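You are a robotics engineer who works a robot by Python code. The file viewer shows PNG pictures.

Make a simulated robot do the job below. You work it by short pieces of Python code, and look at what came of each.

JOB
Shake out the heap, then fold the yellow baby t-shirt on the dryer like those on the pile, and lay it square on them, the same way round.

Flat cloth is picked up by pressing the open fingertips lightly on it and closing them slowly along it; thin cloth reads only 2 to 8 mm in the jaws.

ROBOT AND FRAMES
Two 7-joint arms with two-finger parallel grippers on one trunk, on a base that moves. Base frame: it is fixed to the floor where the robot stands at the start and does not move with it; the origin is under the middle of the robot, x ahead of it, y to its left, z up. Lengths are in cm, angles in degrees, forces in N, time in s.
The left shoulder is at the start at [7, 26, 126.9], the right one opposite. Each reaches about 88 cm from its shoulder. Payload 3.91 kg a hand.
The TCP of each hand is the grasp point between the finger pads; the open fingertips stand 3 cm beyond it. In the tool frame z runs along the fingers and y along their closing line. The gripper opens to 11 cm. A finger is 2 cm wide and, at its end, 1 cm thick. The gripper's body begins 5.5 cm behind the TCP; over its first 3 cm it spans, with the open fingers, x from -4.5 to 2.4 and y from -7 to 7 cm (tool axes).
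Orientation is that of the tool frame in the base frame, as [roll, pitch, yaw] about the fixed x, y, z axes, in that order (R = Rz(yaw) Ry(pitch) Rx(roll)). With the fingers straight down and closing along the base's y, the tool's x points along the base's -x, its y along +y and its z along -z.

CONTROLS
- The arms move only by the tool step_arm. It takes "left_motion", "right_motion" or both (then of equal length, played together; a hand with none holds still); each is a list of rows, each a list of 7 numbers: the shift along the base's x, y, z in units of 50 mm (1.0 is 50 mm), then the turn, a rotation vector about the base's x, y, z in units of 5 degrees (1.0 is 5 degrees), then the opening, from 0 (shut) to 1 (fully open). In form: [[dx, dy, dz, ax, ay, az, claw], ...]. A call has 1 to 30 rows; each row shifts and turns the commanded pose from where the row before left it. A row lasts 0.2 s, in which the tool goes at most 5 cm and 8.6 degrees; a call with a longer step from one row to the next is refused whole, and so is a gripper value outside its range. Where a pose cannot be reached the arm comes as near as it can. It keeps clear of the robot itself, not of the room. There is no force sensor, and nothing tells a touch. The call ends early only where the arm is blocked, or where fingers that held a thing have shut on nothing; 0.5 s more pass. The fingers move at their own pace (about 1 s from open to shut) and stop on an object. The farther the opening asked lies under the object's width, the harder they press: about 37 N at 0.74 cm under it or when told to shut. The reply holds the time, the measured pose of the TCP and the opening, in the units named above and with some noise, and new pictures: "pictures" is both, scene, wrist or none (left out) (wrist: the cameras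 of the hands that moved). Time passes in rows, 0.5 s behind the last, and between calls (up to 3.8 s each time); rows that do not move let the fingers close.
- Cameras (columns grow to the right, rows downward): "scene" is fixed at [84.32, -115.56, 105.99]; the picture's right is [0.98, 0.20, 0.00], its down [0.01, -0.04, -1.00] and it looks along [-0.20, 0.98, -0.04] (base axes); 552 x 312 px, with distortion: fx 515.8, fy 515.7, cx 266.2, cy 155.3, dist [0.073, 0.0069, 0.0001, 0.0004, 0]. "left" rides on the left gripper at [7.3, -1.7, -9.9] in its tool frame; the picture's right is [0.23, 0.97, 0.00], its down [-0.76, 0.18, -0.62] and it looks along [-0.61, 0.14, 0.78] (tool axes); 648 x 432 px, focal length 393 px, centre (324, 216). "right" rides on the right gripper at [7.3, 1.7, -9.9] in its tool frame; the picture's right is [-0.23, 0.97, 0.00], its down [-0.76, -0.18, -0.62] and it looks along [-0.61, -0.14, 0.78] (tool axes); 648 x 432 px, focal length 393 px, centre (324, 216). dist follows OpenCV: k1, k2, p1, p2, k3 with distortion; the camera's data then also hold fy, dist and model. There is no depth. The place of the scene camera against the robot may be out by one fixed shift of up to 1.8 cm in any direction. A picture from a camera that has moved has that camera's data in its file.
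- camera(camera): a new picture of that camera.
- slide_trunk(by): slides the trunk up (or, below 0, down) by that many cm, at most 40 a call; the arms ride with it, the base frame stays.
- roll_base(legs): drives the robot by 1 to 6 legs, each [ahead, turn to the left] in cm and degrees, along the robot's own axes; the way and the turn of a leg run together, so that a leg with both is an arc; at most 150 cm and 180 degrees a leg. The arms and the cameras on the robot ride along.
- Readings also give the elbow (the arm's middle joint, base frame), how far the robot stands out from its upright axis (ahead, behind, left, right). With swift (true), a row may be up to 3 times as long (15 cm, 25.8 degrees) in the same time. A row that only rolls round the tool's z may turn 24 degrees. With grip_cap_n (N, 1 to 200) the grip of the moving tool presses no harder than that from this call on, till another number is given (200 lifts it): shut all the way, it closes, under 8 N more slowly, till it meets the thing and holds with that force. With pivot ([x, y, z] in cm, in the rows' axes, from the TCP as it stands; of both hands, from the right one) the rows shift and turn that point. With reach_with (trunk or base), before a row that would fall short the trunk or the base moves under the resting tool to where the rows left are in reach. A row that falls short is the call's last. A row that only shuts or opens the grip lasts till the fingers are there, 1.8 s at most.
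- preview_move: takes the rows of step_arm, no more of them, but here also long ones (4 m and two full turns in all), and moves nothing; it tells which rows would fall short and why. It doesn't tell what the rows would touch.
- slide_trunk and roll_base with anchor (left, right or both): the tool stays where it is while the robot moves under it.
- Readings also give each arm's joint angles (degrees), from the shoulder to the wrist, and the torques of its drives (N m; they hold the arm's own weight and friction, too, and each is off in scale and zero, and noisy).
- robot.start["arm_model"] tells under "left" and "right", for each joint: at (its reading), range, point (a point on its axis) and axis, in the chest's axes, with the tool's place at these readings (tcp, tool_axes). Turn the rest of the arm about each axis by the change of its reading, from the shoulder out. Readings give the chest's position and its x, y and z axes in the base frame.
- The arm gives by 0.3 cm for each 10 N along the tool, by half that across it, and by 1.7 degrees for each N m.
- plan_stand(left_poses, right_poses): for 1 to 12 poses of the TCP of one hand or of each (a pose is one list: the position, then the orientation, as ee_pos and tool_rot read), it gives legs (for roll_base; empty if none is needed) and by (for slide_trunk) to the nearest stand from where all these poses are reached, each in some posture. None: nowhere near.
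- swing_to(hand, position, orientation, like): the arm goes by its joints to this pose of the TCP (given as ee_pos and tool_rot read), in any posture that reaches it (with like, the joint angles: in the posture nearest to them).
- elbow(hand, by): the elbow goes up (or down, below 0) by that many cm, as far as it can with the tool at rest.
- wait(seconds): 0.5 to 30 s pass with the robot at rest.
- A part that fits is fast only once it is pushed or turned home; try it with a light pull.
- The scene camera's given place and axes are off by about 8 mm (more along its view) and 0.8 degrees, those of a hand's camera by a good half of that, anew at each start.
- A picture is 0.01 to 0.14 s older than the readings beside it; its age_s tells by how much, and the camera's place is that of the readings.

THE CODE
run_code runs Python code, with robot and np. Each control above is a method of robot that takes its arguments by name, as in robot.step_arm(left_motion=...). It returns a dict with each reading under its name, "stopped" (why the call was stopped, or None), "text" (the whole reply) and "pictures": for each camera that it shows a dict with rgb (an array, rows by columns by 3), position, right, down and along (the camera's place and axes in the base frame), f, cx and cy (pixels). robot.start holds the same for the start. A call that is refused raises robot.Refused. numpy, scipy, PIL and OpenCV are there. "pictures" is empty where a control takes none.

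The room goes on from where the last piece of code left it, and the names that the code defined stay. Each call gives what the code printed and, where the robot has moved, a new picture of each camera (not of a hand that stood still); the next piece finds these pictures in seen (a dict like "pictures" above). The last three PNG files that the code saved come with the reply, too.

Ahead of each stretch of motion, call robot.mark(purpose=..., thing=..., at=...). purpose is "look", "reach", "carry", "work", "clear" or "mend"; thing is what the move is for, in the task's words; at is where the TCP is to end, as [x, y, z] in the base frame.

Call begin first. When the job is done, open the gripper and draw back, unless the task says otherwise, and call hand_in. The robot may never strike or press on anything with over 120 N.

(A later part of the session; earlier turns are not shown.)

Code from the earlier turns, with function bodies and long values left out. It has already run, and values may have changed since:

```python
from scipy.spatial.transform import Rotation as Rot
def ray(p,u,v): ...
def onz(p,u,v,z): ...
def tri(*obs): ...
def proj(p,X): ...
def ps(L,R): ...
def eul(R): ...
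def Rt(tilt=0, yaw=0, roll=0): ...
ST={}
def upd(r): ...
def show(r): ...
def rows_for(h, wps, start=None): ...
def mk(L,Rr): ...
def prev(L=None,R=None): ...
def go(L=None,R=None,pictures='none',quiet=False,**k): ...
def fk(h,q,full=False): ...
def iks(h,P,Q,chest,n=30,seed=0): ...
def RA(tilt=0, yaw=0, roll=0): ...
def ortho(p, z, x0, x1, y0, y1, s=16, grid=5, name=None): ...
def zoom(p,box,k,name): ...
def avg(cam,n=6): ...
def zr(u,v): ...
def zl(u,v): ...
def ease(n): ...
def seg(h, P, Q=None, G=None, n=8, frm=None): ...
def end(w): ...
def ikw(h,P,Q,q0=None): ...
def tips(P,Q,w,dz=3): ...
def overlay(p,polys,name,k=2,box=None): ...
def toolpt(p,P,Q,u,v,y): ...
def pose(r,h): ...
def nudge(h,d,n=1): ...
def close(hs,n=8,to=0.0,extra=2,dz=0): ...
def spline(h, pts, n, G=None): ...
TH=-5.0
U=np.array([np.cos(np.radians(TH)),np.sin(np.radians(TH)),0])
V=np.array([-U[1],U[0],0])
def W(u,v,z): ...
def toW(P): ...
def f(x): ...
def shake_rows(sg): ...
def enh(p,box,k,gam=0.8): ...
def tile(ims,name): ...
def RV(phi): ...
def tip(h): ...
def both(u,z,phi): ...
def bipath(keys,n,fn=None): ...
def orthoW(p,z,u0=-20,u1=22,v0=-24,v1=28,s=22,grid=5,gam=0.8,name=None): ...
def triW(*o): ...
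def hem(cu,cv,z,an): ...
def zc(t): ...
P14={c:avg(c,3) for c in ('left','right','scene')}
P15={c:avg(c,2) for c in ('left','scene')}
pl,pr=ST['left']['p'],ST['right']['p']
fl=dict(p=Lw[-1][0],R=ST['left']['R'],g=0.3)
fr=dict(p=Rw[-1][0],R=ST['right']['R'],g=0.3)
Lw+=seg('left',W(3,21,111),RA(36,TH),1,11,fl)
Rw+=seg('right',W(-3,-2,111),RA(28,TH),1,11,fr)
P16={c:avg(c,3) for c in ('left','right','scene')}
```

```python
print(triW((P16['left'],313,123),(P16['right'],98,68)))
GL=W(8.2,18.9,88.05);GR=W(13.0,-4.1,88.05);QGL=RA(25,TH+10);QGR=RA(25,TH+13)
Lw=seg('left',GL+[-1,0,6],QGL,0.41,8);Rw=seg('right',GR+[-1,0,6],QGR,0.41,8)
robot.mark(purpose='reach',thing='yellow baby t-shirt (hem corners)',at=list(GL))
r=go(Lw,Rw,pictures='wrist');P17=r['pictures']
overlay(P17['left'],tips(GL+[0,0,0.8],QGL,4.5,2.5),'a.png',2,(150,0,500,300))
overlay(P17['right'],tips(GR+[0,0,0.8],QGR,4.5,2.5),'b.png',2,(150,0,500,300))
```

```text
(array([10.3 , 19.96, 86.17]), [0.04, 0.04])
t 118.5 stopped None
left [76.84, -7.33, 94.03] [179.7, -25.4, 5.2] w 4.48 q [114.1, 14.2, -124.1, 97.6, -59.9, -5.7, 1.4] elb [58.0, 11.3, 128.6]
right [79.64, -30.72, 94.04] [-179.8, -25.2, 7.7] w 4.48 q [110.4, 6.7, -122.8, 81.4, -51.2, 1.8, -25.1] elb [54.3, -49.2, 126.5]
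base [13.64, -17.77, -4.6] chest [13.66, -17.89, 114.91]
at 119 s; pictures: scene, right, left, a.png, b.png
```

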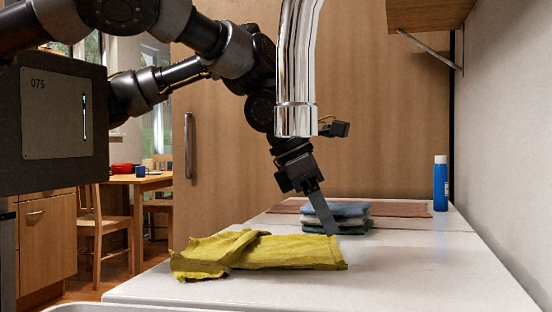

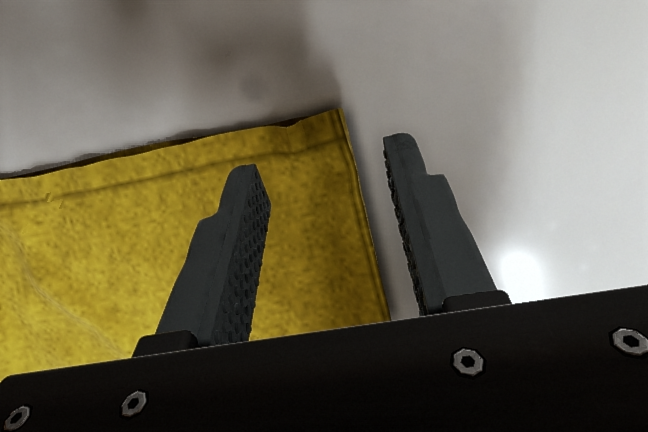

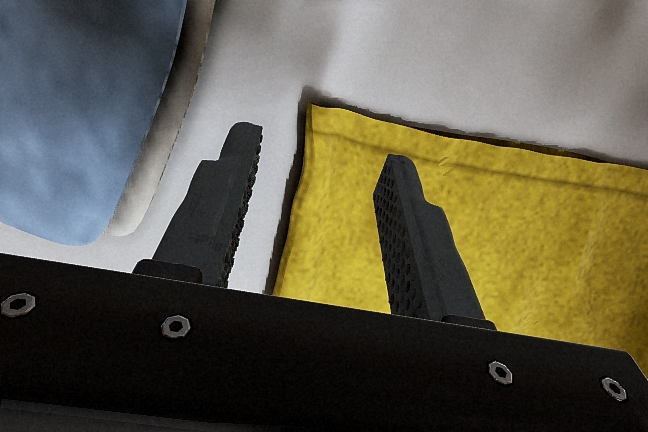

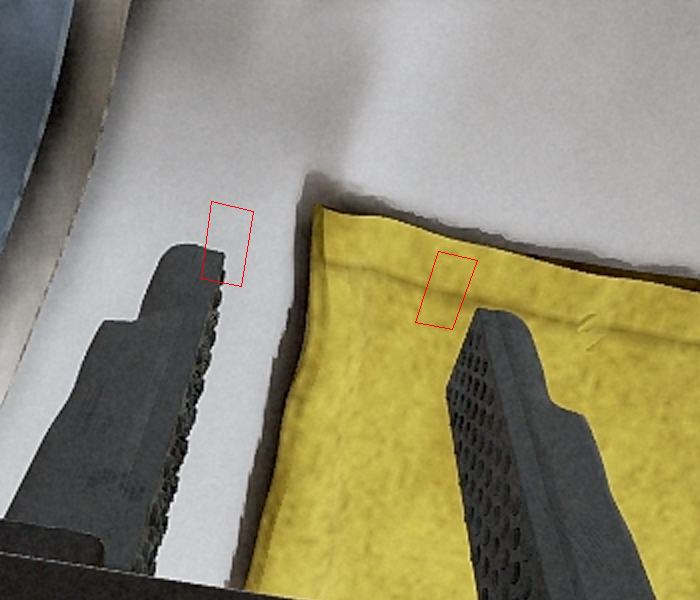

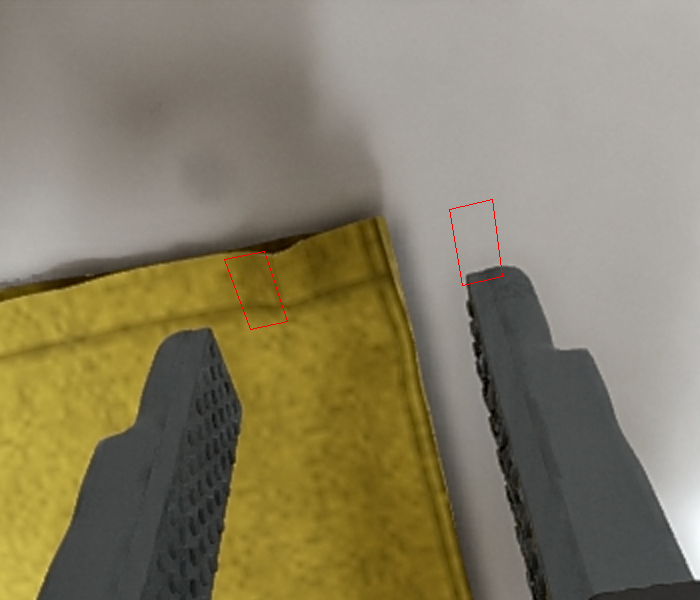

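```python
def pinch(shifts,n=8,to=0.0):
    kw={}
    for h,d in shifts.items():
        g=ST[h]['g'];d=np.array(d,float)/n/5
        kw[h+'_motion']=[[*map(float,d),0,0,0,float(g+(to-g)*(i+1)/n)] for i in range(n)]+[[0,0,0,0,0,0,to]]*2
    r=robot.step_arm(**kw,pictures='none');upd(r)
    for h in shifts: ST[h]['g']=to;print(h,toW(r[h+'_ee_pos']).round(2),r[h+'_width'])
    print(r['stopped']);return r
GL=W(8.1,18.9,88.05);GR=W(12.8,-4.1,88.05)
robot.mark(purpose='reach',thing='yellow baby t-shirt (hem corners)',at=list(GL))
r=go(seg('left',GL,QGL,None,6),seg('right',GR,QGR,None,6),quiet=True)
e=(GL-GR)/np.linalg.norm(GL-GR)
robot.mark(purpose='work',thing='yellow baby t-shirt (straighten the hem)',at=list(W(14.3,13.7,88.9)))
r=pinch({'left':-1.2*e,'right':1.2*e})
if min(ST['left']['w'],ST['right']['w'])>0.18:
    a,b=toW(ST['left']['p']),toW(ST['right']['p'])
    c0=(a+b)/2;sep=np.linalg.norm((a-b)[:2]);an0=np.degrees(np.arctan2(-(a-b)[0],(a-b)[1]));print(c0,sep,an0)
    def hem(cu,cv,z,an):
        d=np.array([-np.sin(np.radians(an)),np.cos(np.radians(an))])*(sep-0.1)/2;k=an/an0
        return (W(cu+d[0],cv+d[1],z),RA(25,TH+10*k)),(W(cu-d[0],cv-d[1],z),RA(25,TH+13*k))
    Lw,Rw=bipath([(c0[0],c0[1],88.25,an0),(c0[0]+0.6,c0[1]-0.9,90.3,an0*0.8),(13.0,3.7,90.3,1.5),(14.3,3.2,89.0,0)],13,hem)
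    r=go(Lw,Rw);print(toW(ST['left']['p']),toW(ST['right']['p']))
tile([enh(robot.camera(camera='scene')['pictures']['scene'],(150,205,370,295),6)],'c.png')
```

```text
left [ 8.29 17.71 88.25] 0.3
right [12.48 -2.97 88.26] 0.3
None
[10.38235155  7.36791872 88.255     ] 21.103502079038925 11.448127152633583
t 125.7 stopped None
left [83.52, -13.19, 88.81] [-179.8, -24.7, -5.1] w 0.3 q [103.1, 5.7, -123.3, 72.6, -54.0, -1.5, -20.4] elb [60.0, 5.5, 121.9]
right [81.6, -34.08, 88.75] [179.7, -24.6, -4.5] w 0.3 q [103.4, 5.6, -123.9, 73.3, -53.6, -1.4, -19.6] elb [55.5, -48.6, 122.1]
base [13.64, -17.77, -4.6] chest [13.65, -17.91, 115.01]
[14.38805452 13.61581386 88.81      ] [14.29604417 -7.36203241 88.75      ]
at 126 s; pictures: scene, right, left, c.png
```

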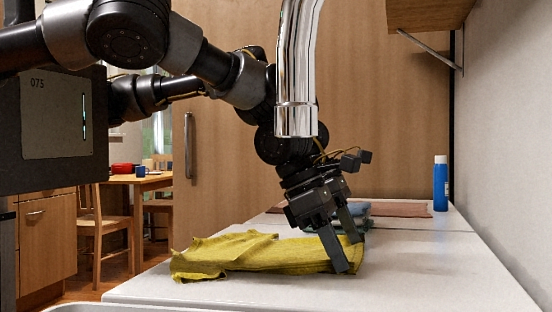

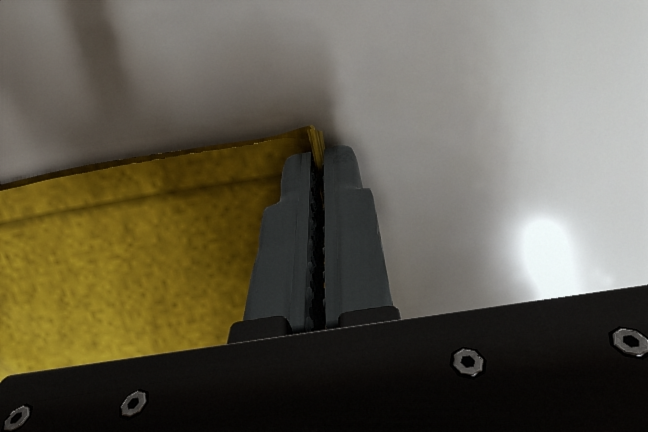

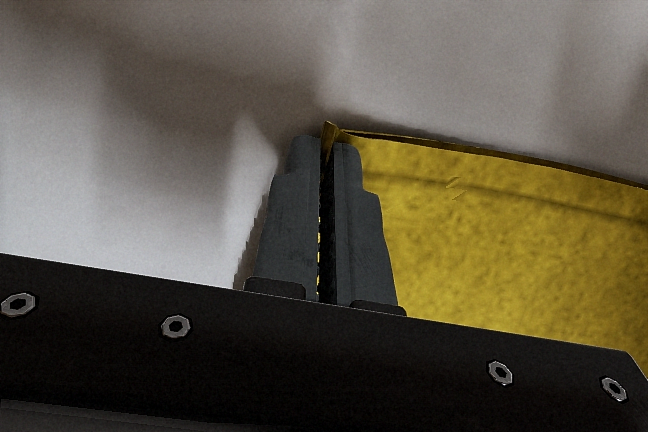

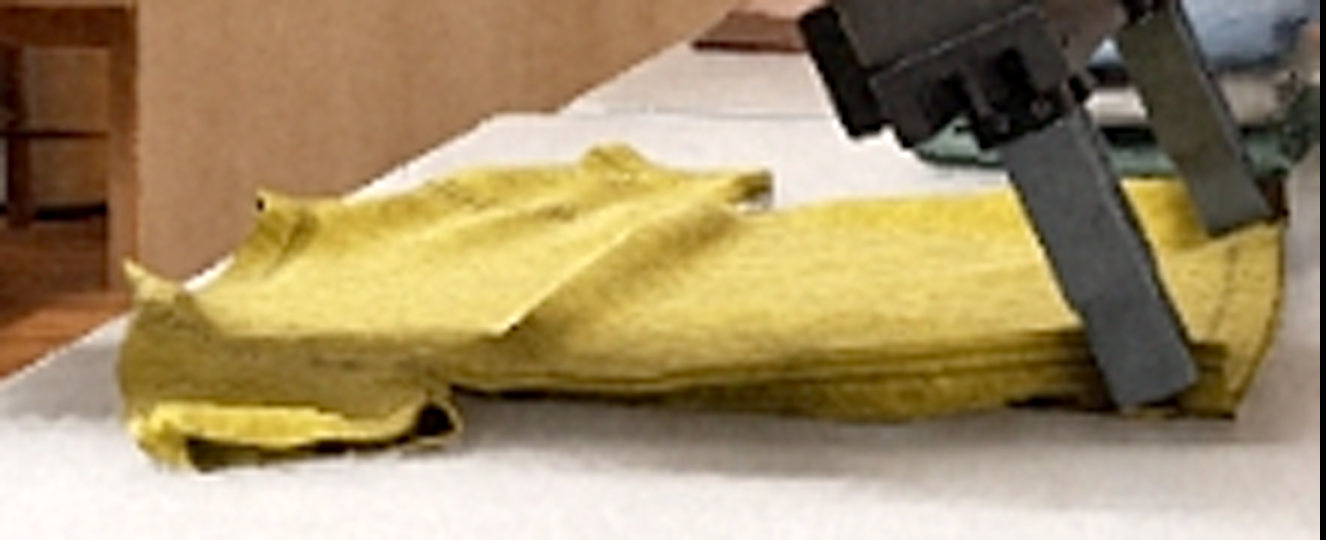

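```python
pr=ST['right']['p']
Rw=[(pr-0.7*V,None,0.17,2),(pr-1.5*V+[0,0,0.4],None,0.33,2),(pr-1.7*V+[-0.5,0,5],None,0.36,2)]
fr=dict(p=Rw[-1][0],R=ST['right']['R'],g=0.36)
sv=ST['right'];ST['right']={**sv,**fr}
Rw+=spline('right',[(W(-3,-2,99),RA(20,TH+5),0.6),(W(-9,11,100),RA(18,TH+10),0.8)],11)
ST['right']=sv
prev(None,Rw+[(W(-8,20.5,94),RA(15,TH+5),0.4,2),(W(-8,20.5,88),RA(15,TH+5),0.4,2)])
print(ikw('right',W(-8,20.5,88),RA(15,TH+5)))
robot.mark(purpose='reach',thing='yellow baby t-shirt (left sleeve)',at=list(W(-8,20.5,88)))
r=go(None,Rw)
P18={c:avg(c,3) for c in ('right','scene')}
orthoW(P18['right'],86.0,-20,6,-6,30,s=32,name='a.png')
```

```text
right hand would fall short: row 19, 20, 21 (row 19: joint 2, 5 at its end (1 is at the shoulder); short by 1.9 cm and 1.0 degrees; no clear posture reaches the last pose from here; it does with the tool turned by [14.0, 0.0, 4.0] degrees about the base axes; with reach_with the robot looks for a place from which the rows are in reach)
(array([ 91., -23., -93.,  71., -84., -13.,  -1.]), 1.15, array([ 53., -29., 115.]))
t 130.0 stopped None
left [83.49, -13.17, 88.81] [-179.8, -24.6, -5.3] w 0.3 q [103.2, 5.8, -123.3, 72.8, -53.9, -1.4, -20.5] elb [60.0, 5.6, 121.9]
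right [60.01, -13.64, 100.01] [179.8, -17.9, 4.7] w 8.75 q [121.8, -11.7, -105.4, 101.0, -67.0, 9.1, 14.0] elb [50.7, -36.4, 133.4]
base [13.64, -17.77, -4.6] chest [13.65, -17.9, 114.93]
at 130 s; pictures: scene, right, a.png
```

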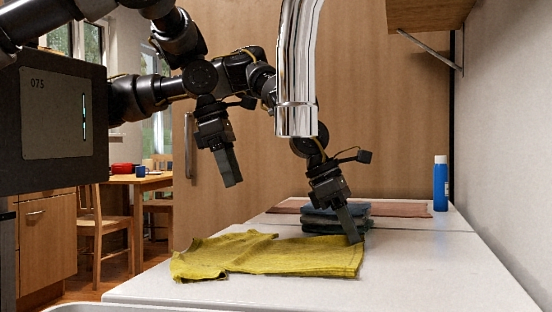

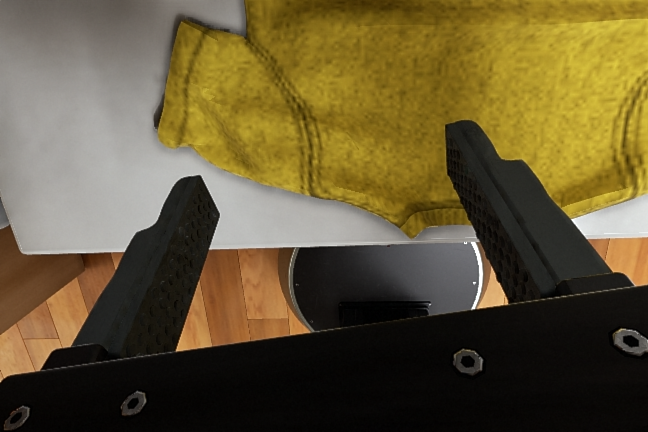

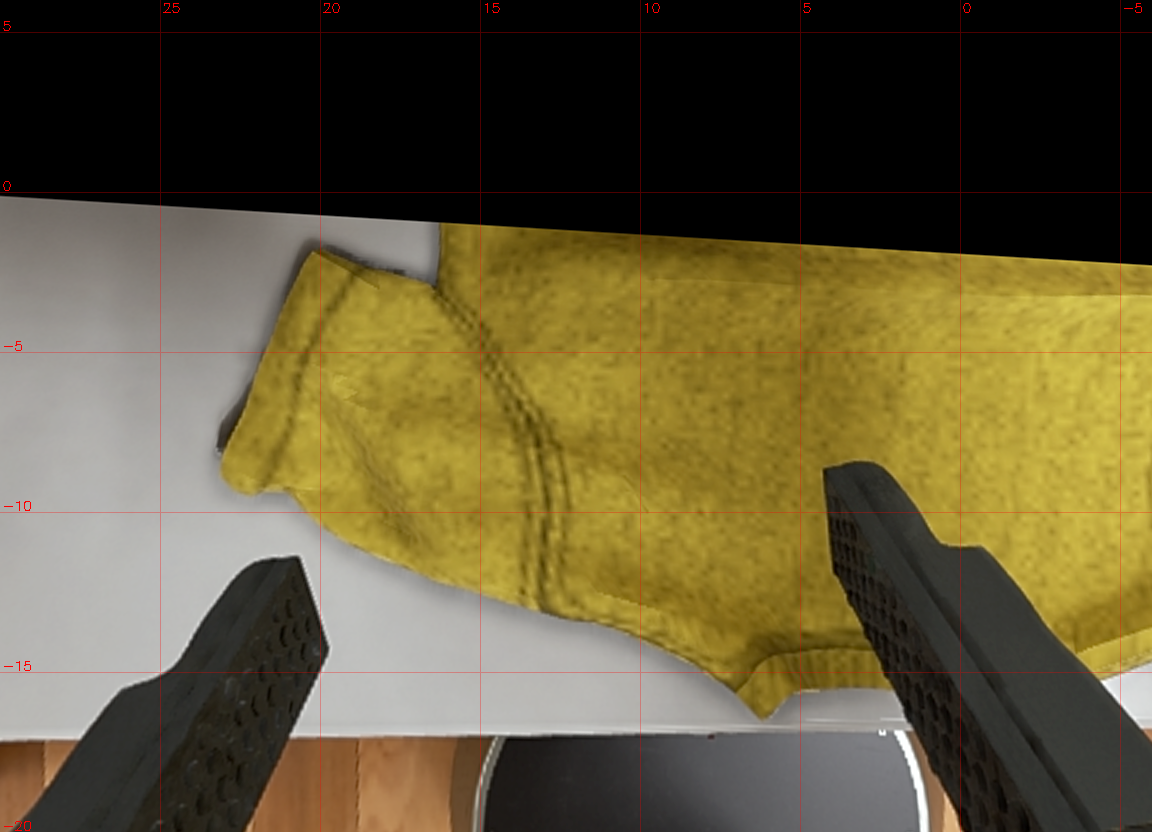

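```python
def RU(a): return Rot.from_rotvec(np.radians(a)*U).as_matrix()   # a>0: fingers point toward +v
for t,y,ro in [(30,28,0),(30,28,4),(28,35,0),(33,30,2),(25,30,5)]:
    Q=RA(t,TH+y,ro);G=W(-9.3,21.2,88.1)
    print(t,y,ro,ikw('right',G,Q));prev(None,[(G+[0,0,5],Q,0.4,4),(G,Q,0.4,2)])
```

```text
30 28 0 (array([  99.,  -22., -106.,   90.,  -67.,  -21.,   -6.]), 0.0, array([ 53., -30., 119.]))
every row is in reach
30 28 4 (array([  97.,  -19., -105.,   91.,  -65.,  -23.,   -7.]), 0.0, array([ 54., -32., 119.]))
every row is in reach
28 35 0 (array([  98.,  -20., -105.,   90.,  -65.,  -19.,  -16.]), 0.0, array([ 54., -32., 119.]))
every row is in reach
33 30 2 (array([  97.,  -20., -105.,   93.,  -66.,  -27.,   -8.]), 0.0, array([ 54., -32., 118.]))
every row is in reach
25 30 5 (array([  98.,  -18., -104.,   89.,  -63.,  -16.,  -12.]), 0.0, array([ 54., -32., 119.]))
every row is in reach
at 130 s; pictures: scene
```

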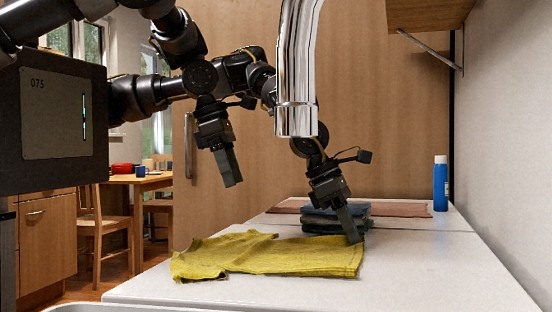

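```python
QG=RA(29,TH+30,0);G=W(-9.3,21.1,zc(29)-0.2)
robot.mark(purpose='reach',thing='yellow baby t-shirt (left sleeve)',at=list(G))
r=go(None,seg('right',G+[0,0,4.5]-0.6*V,QG,0.40,7),pictures='wrist');P19=r['pictures']
overlay(P19['right'],tips(G+[0,0,0.8],QG,4.4,2.5),'a.png',3,(150,0,500,300))
```

```text
t 131.9 stopped None
left [83.49, -13.13, 88.85] [-179.8, -24.7, -5.3] w 0.3 q [103.1, 5.8, -123.3, 72.7, -53.9, -1.5, -20.6] elb [60.0, 5.6, 122.0]
right [60.49, -4.32, 92.56] [-179.9, -29.3, 25.3] w 4.35 q [111.5, -21.6, -110.1, 94.8, -58.9, -11.7, -2.5] elb [51.9, -30.5, 126.6]
base [13.64, -17.77, -4.6] chest [13.63, -17.86, 115.05]
at 132 s; pictures: scene, right, a.png
```

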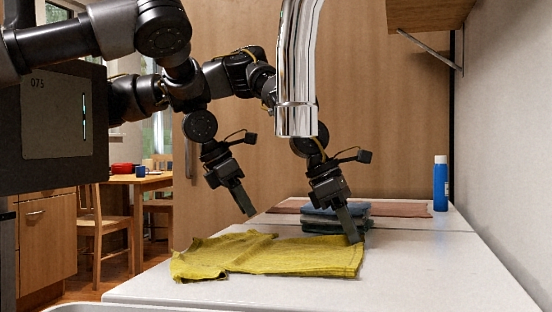

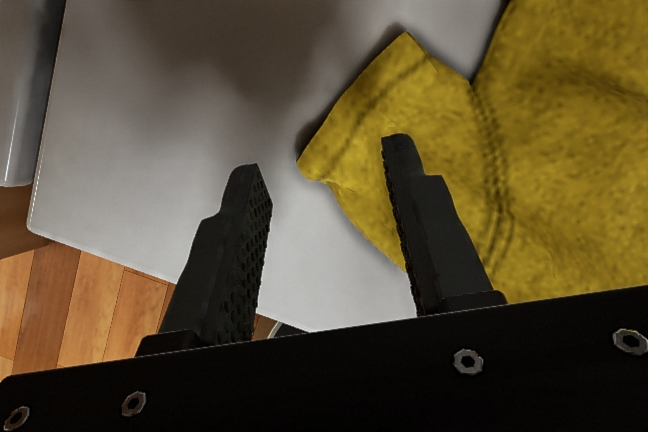

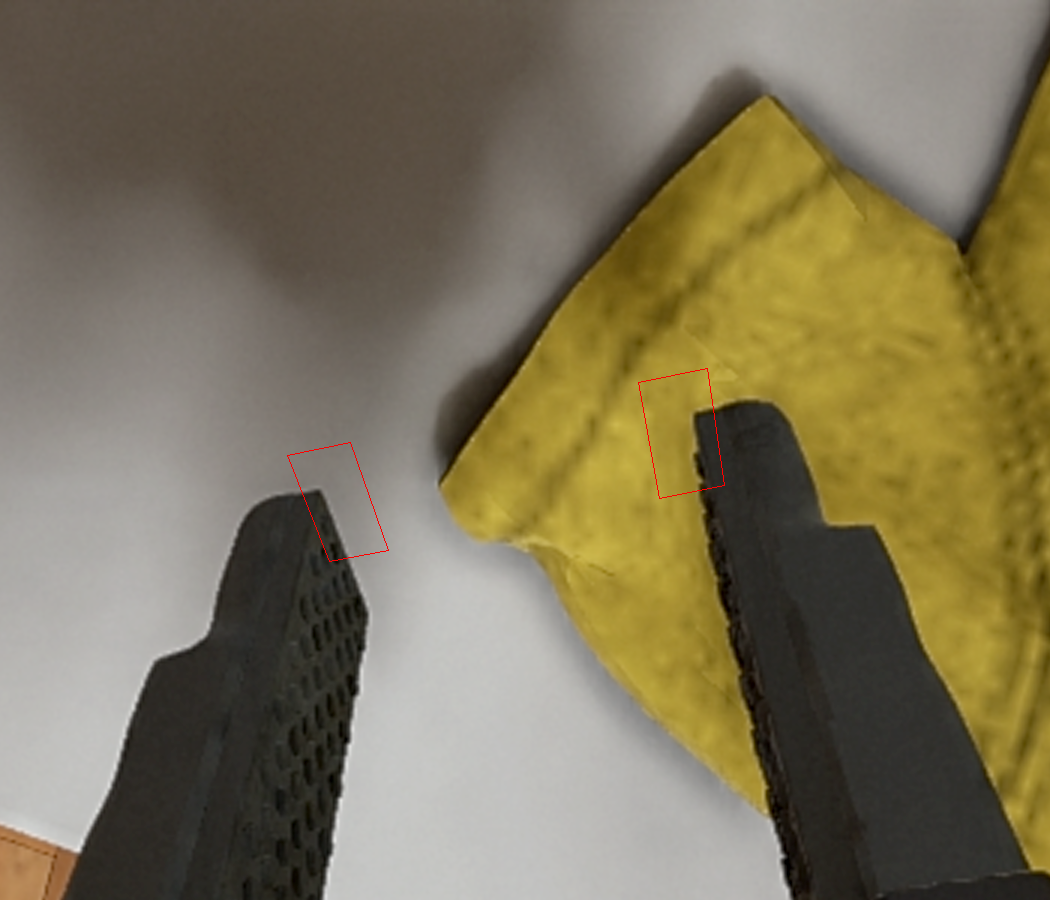

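```python
ey=QG[:,1]*np.sign(QG[:,1]@V);G2=G+0.35*ey
robot.mark(purpose='reach',thing='yellow baby t-shirt (left sleeve)',at=list(G2))
r=go(None,seg('right',G2,QG,None,5),quiet=True);print(toW(r['right_ee_pos']),toW(G2),r['right_joint angles'])
robot.mark(purpose='work',thing='yellow baby t-shirt (fold the left side in)',at=list(G2-1.8*ey))
r=pinch({'right':-1.8*ey})
```

```text
[-9.44566877 21.33795308 88.19      ] [-9.475      21.40310889 88.03866874] [102.2, -22.7, -108.9, 90.1, -63.1, -17.6, -6.4]
right [-8.55 19.97 88.19] 0.24
None
at 136 s; pictures: scene, right
```

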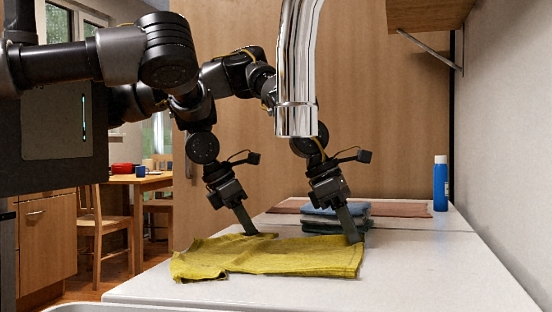

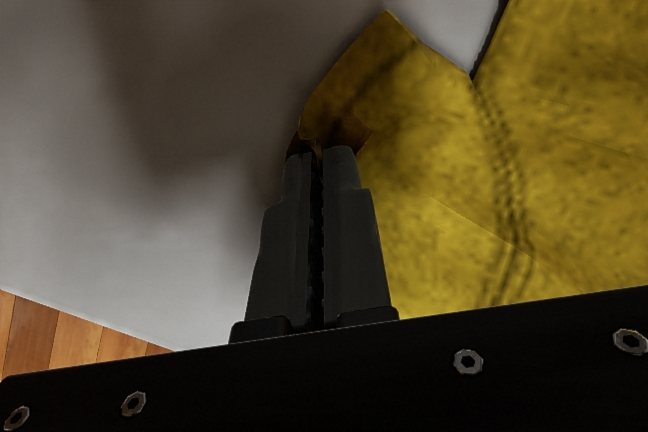

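```python
TP=np.array([-0.6,0,3.])
def tipW(h): return toW(ST[h]['p']+ST[h]['R']@TP)
def sm(x): x=np.clip(x,0,1);return x*x*(3-2*x)
def arc(h,p1,Qf,k,n):
    p0=tipW(h);p1=np.array(p1,float);R=np.linalg.norm((p1-p0)[:2])/2;out=[]
    for t in ease(n):
        th=np.pi*t;s=(1-np.cos(th))/2;p=p0+(p1-p0)*s;p[2]=p0[2]+(p1[2]-p0[2])*t+k*R*np.sin(th)
        Q=Qf(t);out.append((W(*p)-Q@TP,Q,None,1))
    return out
print(tipW('left'),tipW('right'))
tl,tr=tipW('left'),tipW('right')
Lw=arc('left',(tl[0],20.7-tl[1],86.9),lambda t:RU(28*sm((t-0.2)/0.8))@RA(25-7*t,TH),0.8,18)
Rw=arc('right',(tr[0],21.2-tr[1],86.9),lambda t:RU(28*sm((t-0.3)/0.7))@RA(29-11*t,TH+30-45*t),0.78,18)
prev(Lw,Rw);print(ikw('left',*Lw[-1][:2]),ikw('right',*Rw[-1][:2]))
```

```text
[15.03071573 13.68708033 85.88377183] [-7.73953586 20.43083201 85.2768821 ]
left hand would fall short: row 13, 14, 15, 16 (row 13: joint 2 at its end (1 is at the shoulder); short by 0.5 cm and 2.0 degrees; no clear posture reaches the last pose from here; it does with the tool turned by [-21.0, -14.0, -16.0] degrees about the base axes; with reach_with the robot looks for a place from which the rows are in reach)
(array([  71.,  -18.,  -33.,   31.,  -48., -100., -109.]), 0.0, array([ 56.,  -9., 106.])) (array([  99.,   20., -106.,  123.,  -56.,  -22.,   28.]), 0.0, array([ 54., -57., 120.]))
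at 136 s; pictures: scene
```

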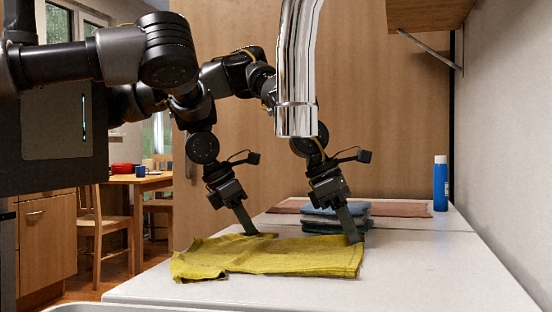

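```python
Lw=arc('left',(tl[0],20.7-tl[1],86.9),lambda t:RU(14*sm((t-0.2)/0.8))@RA(25+2*t,TH),0.8,18)
print(ikw('left',*Lw[-1][:2]))
r=prev(Lw,Rw)
if 'every row' in r['text']:
    robot.mark(purpose='work',thing='yellow baby t-shirt (fold the left side in)',at=list(Rw[-1][0]))
    r=go(Lw,Rw);print(tipW('left'),tipW('right'))
    tile([enh(robot.camera(camera='scene')['pictures']['scene'],(150,195,380,295),6)],'c.png')
```

```text
(array([  98.,  -12., -116.,   51.,  -73.,   -7.,  -29.]), 0.0, array([ 58.,  -6., 119.]))
every row is in reach
t 139.7 stopped None
left [82.74, -20.54, 89.73] [-164.3, -26.3, -11.7] w 0.3 q [101.2, -13.9, -125.8, 54.3, -67.0, 0.5, -22.2] elb [57.51, -7.0, 120.2]
right [59.98, -25.46, 89.41] [-152.3, -9.0, -26.1] w 0.24 q [97.5, 20.1, -104.7, 122.9, -56.2, -22.4, 26.9] elb [53.9, -57.5, 119.0]
base [13.64, -17.77, -4.6] chest [13.66, -17.91, 114.97]
[15.08299636  6.9455203  86.87503702] [-7.65616394  0.70564037 86.69266044]
at 140 s; pictures: scene, right, left, c.png
```

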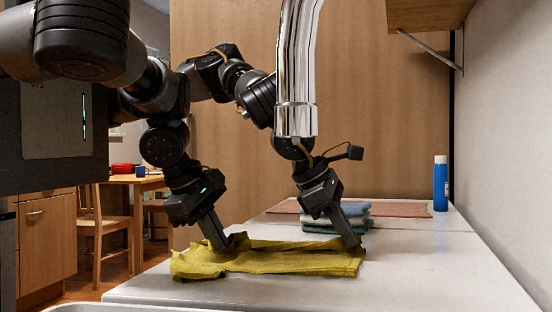

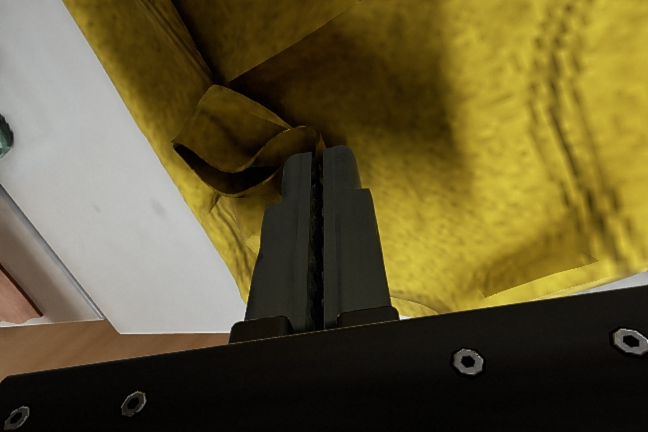

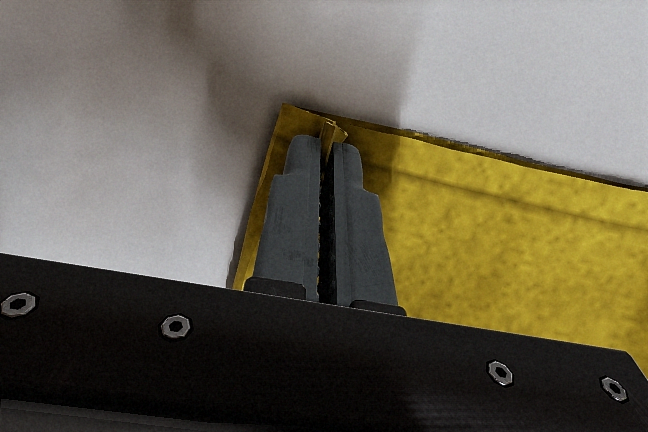

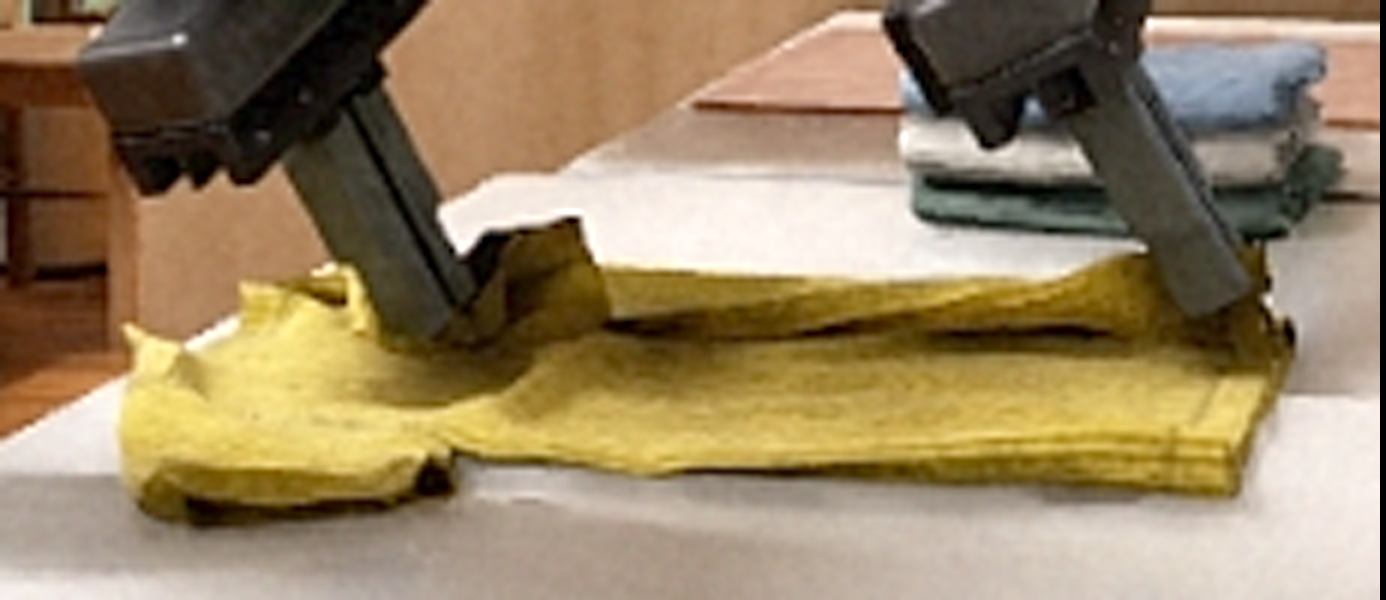

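```python
P20={c:avg(c,3) for c in ('left','right','scene')}
for u,v in [(283,103),(260,180),(233,285),(648,186)]: print(toW(onz(P20['left'],u,v,86.0)).round(1),toW(onz(P20['left'],u,v,86.8)).round(1))
for u,v in [(63,0),(130,112),(200,222),(243,305)]: print('R',toW(onz(P20['right'],u,v,86.0)).round(1),toW(onz(P20['right'],u,v,86.8)).round(1))
tile([enh(P20['right'],(120,20,400,320),4,0.55)],'a.png')
tile([enh(P20['left'],(220,80,420,300),4,0.55)],'b.png')
```

```text
[17.4  9.1 86. ] [17.3  8.9 86.8]
[14.1  9.4 86. ] [14.2  9.2 86.8]
[ 9.3  9.8 86. ] [ 9.6  9.5 86.8]
[17.1 -5.  86. ] [17.1 -4.5 86.8]
R [ 4.1 10.5 86. ] [ 3.5  9.3 86.8]
R [-1.5 10.9 86. ] [-1.7  9.6 86.8]
R [-8.2 11.  86. ] [-8.   9.7 86.8]
R [-14.3  12.   86. ] [-13.6  10.7  86.8]
at 140 s; pictures: a.png, b.png
```

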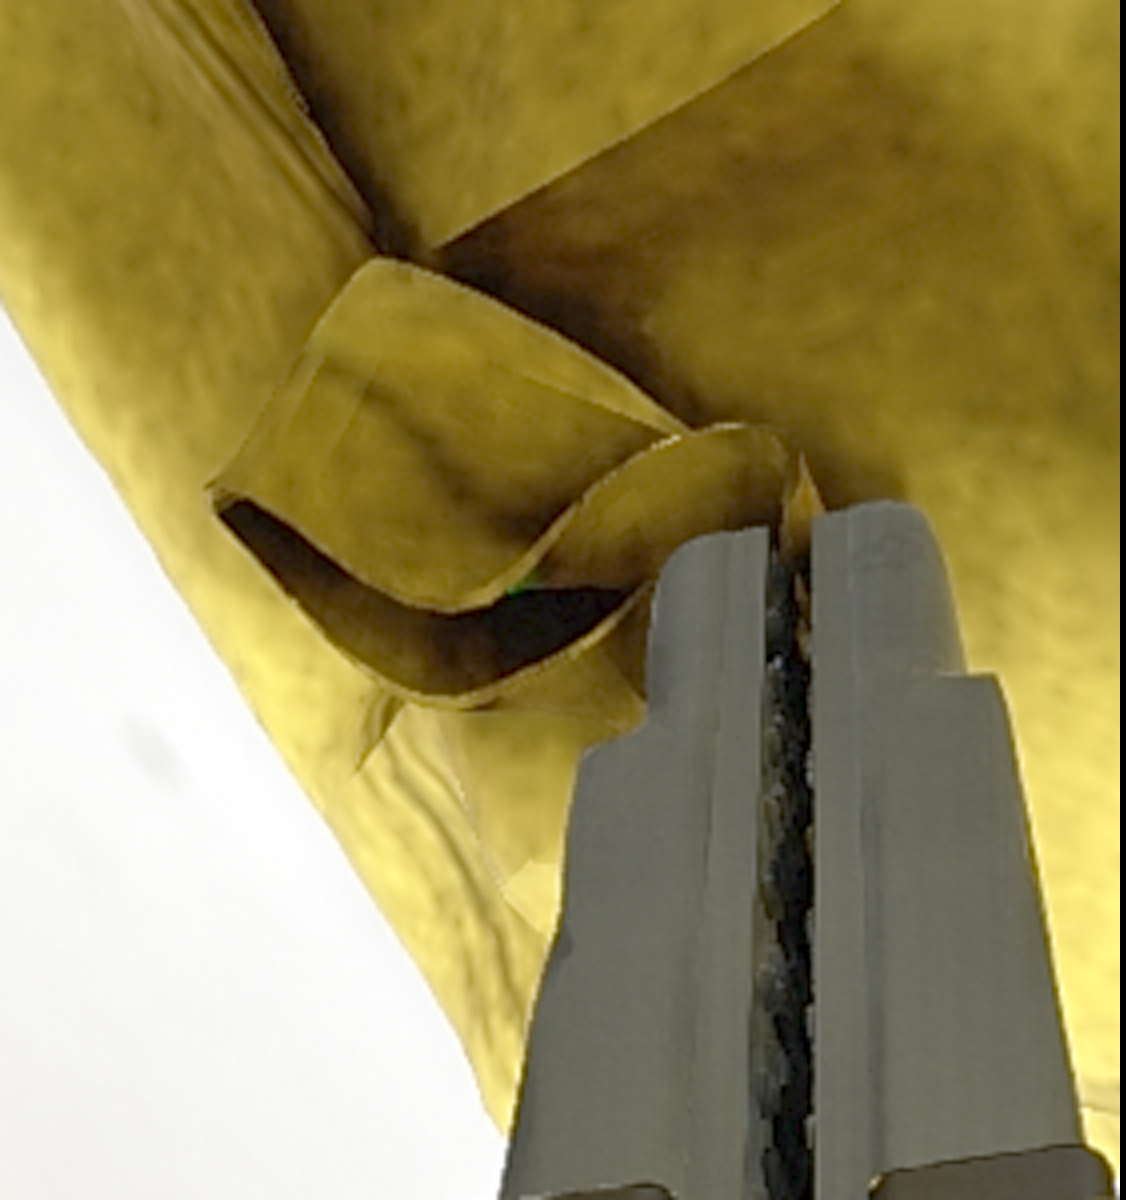

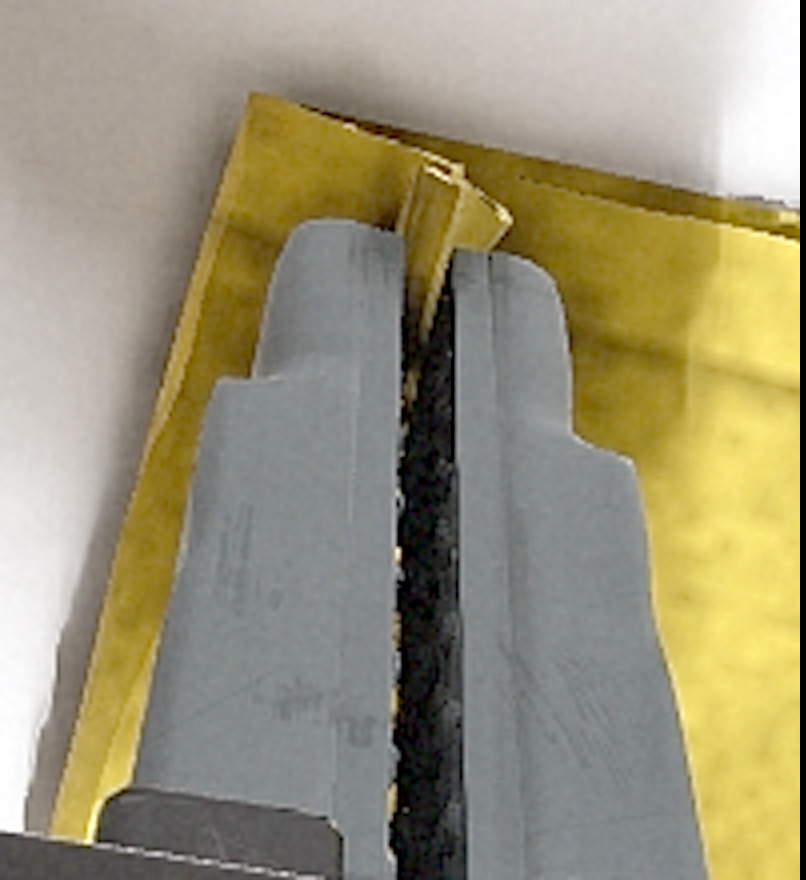

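```python
def tseg(h,pW,Q,G,n,frm=None):
    return seg(h,W(*pW)-Q@TP,Q,G,n,frm)
QLr=ST['left']['R'];QRr=RU(40)@RA(14,TH-3)
Lw=tseg('left',(15.05,7.9,86.4),QLr,None,5);Rw=tseg('right',(-7.7,-0.8,87.3),QRr,None,5)
robot.mark(purpose='work',thing='yellow baby t-shirt (fold the left side in)',at=list(Rw[-1][0]))
r=go(Lw,Rw,quiet=True)
pl,pr=ST['left']['p'],ST['right']['p'];Z=np.array([0,0,1.])
Lw=[(pl-0.5*V+0.1*Z,None,0.13,2),(pl-1.1*V+0.3*Z,None,0.25,2),(pl-2.2*V+1.2*Z,None,0.28,2),(pl-2.5*V+5*Z,None,0.3,2)]
Rw=[(pr-0.3*V+0.3*Z,None,0.12,2),(pr-1.0*V+0.7*Z,None,0.22,2),(pr-3.5*V+1.6*Z,None,0.24,2),(pr-6*V+5*Z,None,0.3,2)]
fl=dict(p=Lw[-1][0],R=ST['left']['R'],g=0.3);fr=dict(p=Rw[-1][0],R=ST['right']['R'],g=0.3)
Lw+=seg('left',W(-3,9,109),RA(26,TH),1,10,fl);Rw+=seg('right',W(5,-12,109),RA(34,TH),1,10,fr)
r=prev(Lw,Rw)
robot.mark(purpose='clear',thing='yellow baby t-shirt',at=list(Rw[-1][0]))
r=go(Lw,Rw)
P21={c:avg(c,3) for c in ('left','right','scene')}
orthoW(P21['left'],86.0,-20,20,-20,20,s=24,name='a.png');orthoW(P21['right'],86.0,-20,20,-20,20,s=24,name='b.png')
tile([enh(P21['scene'],(150,205,380,295),6)],'c.png')
```

```text
every row is in reach
t 145.3 stopped None
left [65.78, -16.27, 109.08] [179.9, -26.1, -5.4] w 10.99 q [131.8, 8.2, -108.5, 110.9, -69.1, 8.7, 11.3] elb [51.7, 7.5, 139.4]
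right [71.86, -37.92, 108.97] [179.9, -33.7, -5.1] w 10.99 q [126.0, 20.7, -110.2, 106.6, -71.1, -3.4, -4.6] elb [47.6, -57.5, 135.5]
base [13.64, -17.77, -4.6] chest [13.66, -17.91, 114.91]
at 145 s; pictures: scene, right, left, a.png, b.png, c.png
```

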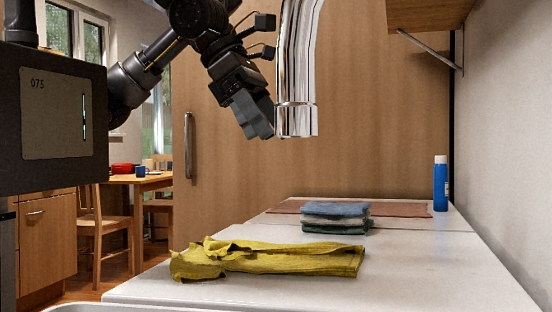

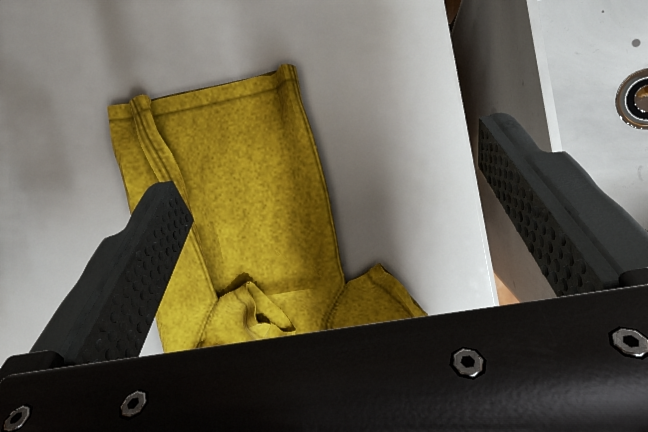

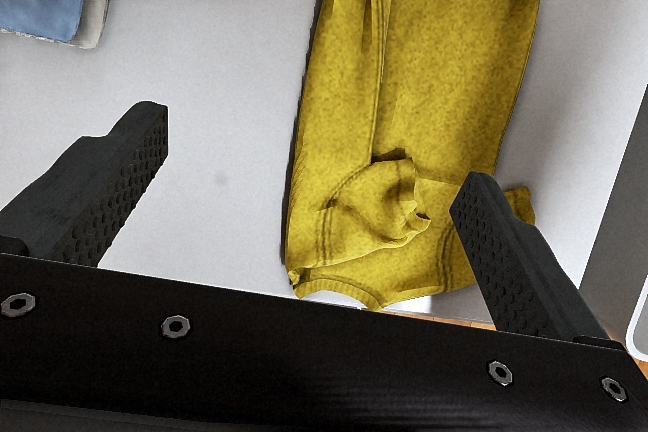

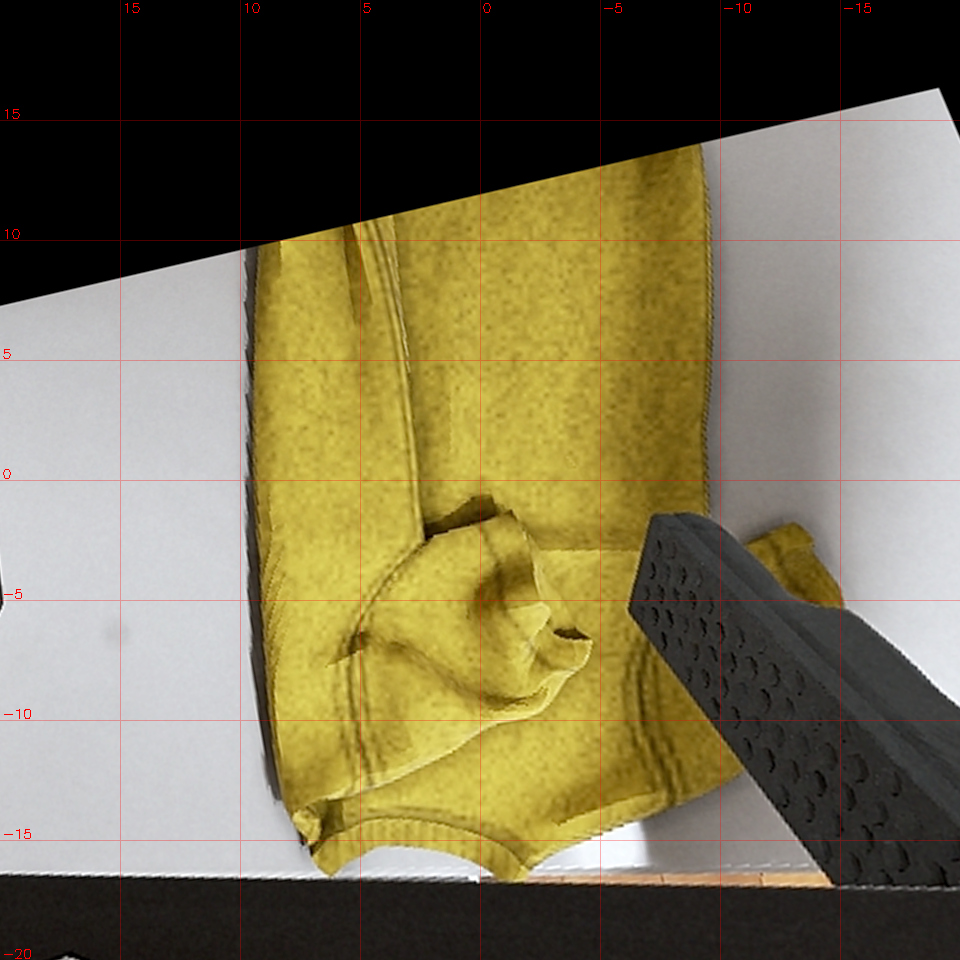

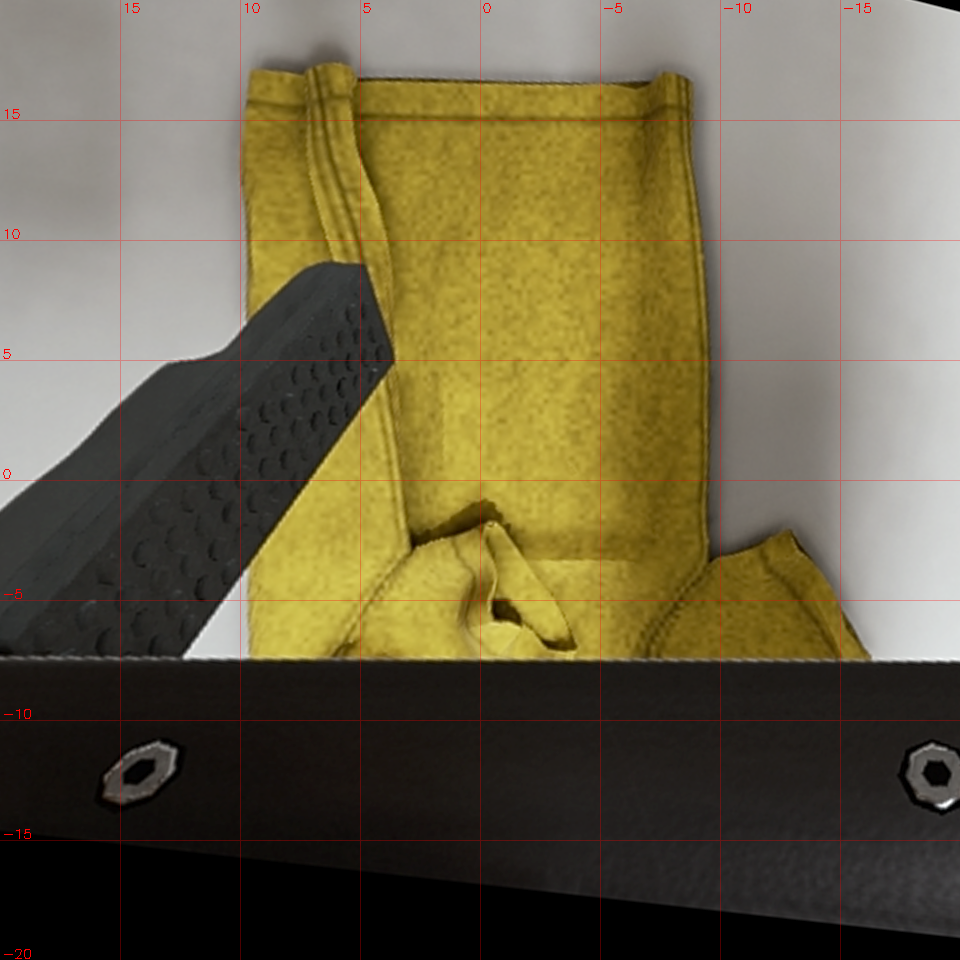

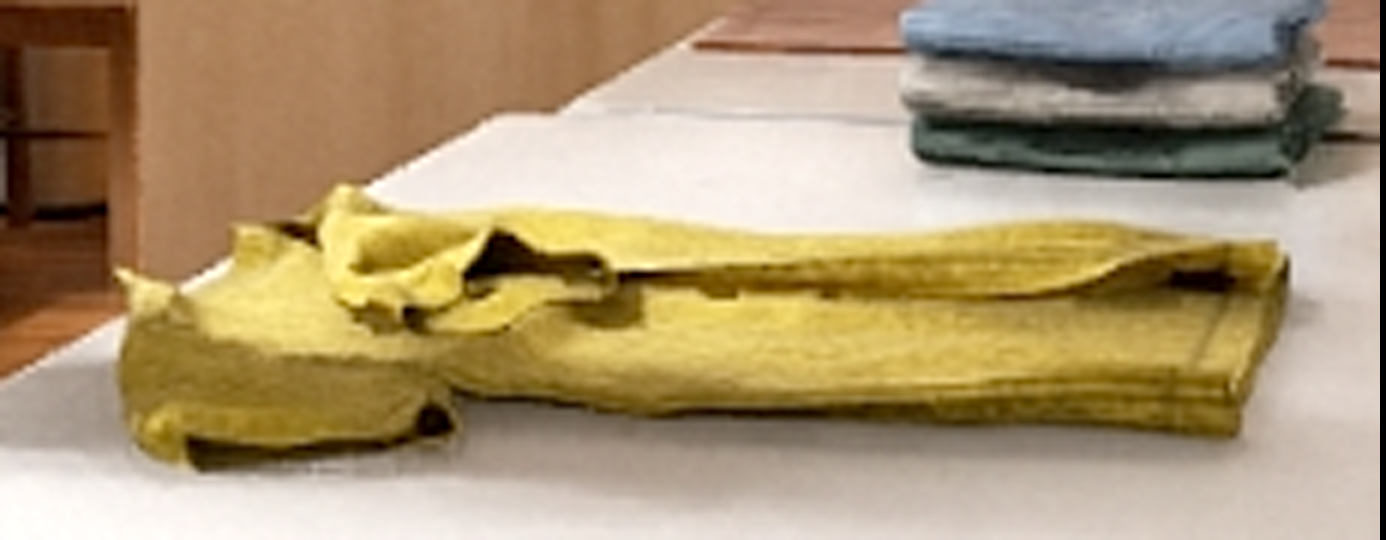

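```python
QGR=RA(25,TH+2);GR=W(14.2,-8.9,88.05)
QGL=RA(29,TH-30);GL=W(-8.9,-14.9,zc(29)-0.2)
Rw=seg('right',GR+[-1,0,6],QGR,0.33,12);Lw=seg('left',GL+[0,0,6.5]+1.0*V,QGL,0.40,12)
r=prev(Lw+[(GL,None,None,2)],Rw+[(GR,None,None,2)])
robot.mark(purpose='reach',thing='yellow baby t-shirt (right side)',at=list(GL))
r=go(Lw,Rw,pictures='wrist');P22=r['pictures']
overlay(P22['left'],tips(GL+[0,0,0.8],QGL,4.4,2.5),'a.png',3,(150,0,500,300))
overlay(P22['right'],tips(GR+[0,0,0.8],QGR,3.6,2.5),'b.png',3,(150,0,500,300))
```

```text
every row is in reach
t 148.3 stopped None
left [57.85, -38.59, 94.52] [179.9, -28.6, -34.6] w 4.4 q [114.9, -20.6, -109.4, 95.5, -58.2, -8.1, -2.1] elb [52.9, -11.2, 128.5]
right [80.36, -35.58, 94.03] [179.9, -25.2, -2.6] w 3.59 q [106.8, 11.4, -116.0, 79.4, -60.6, -2.9, -22.9] elb [54.4, -52.2, 124.5]
base [13.64, -17.77, -4.6] chest [13.62, -17.9, 114.93]
at 148 s; pictures: scene, right, left, a.png, b.png
```

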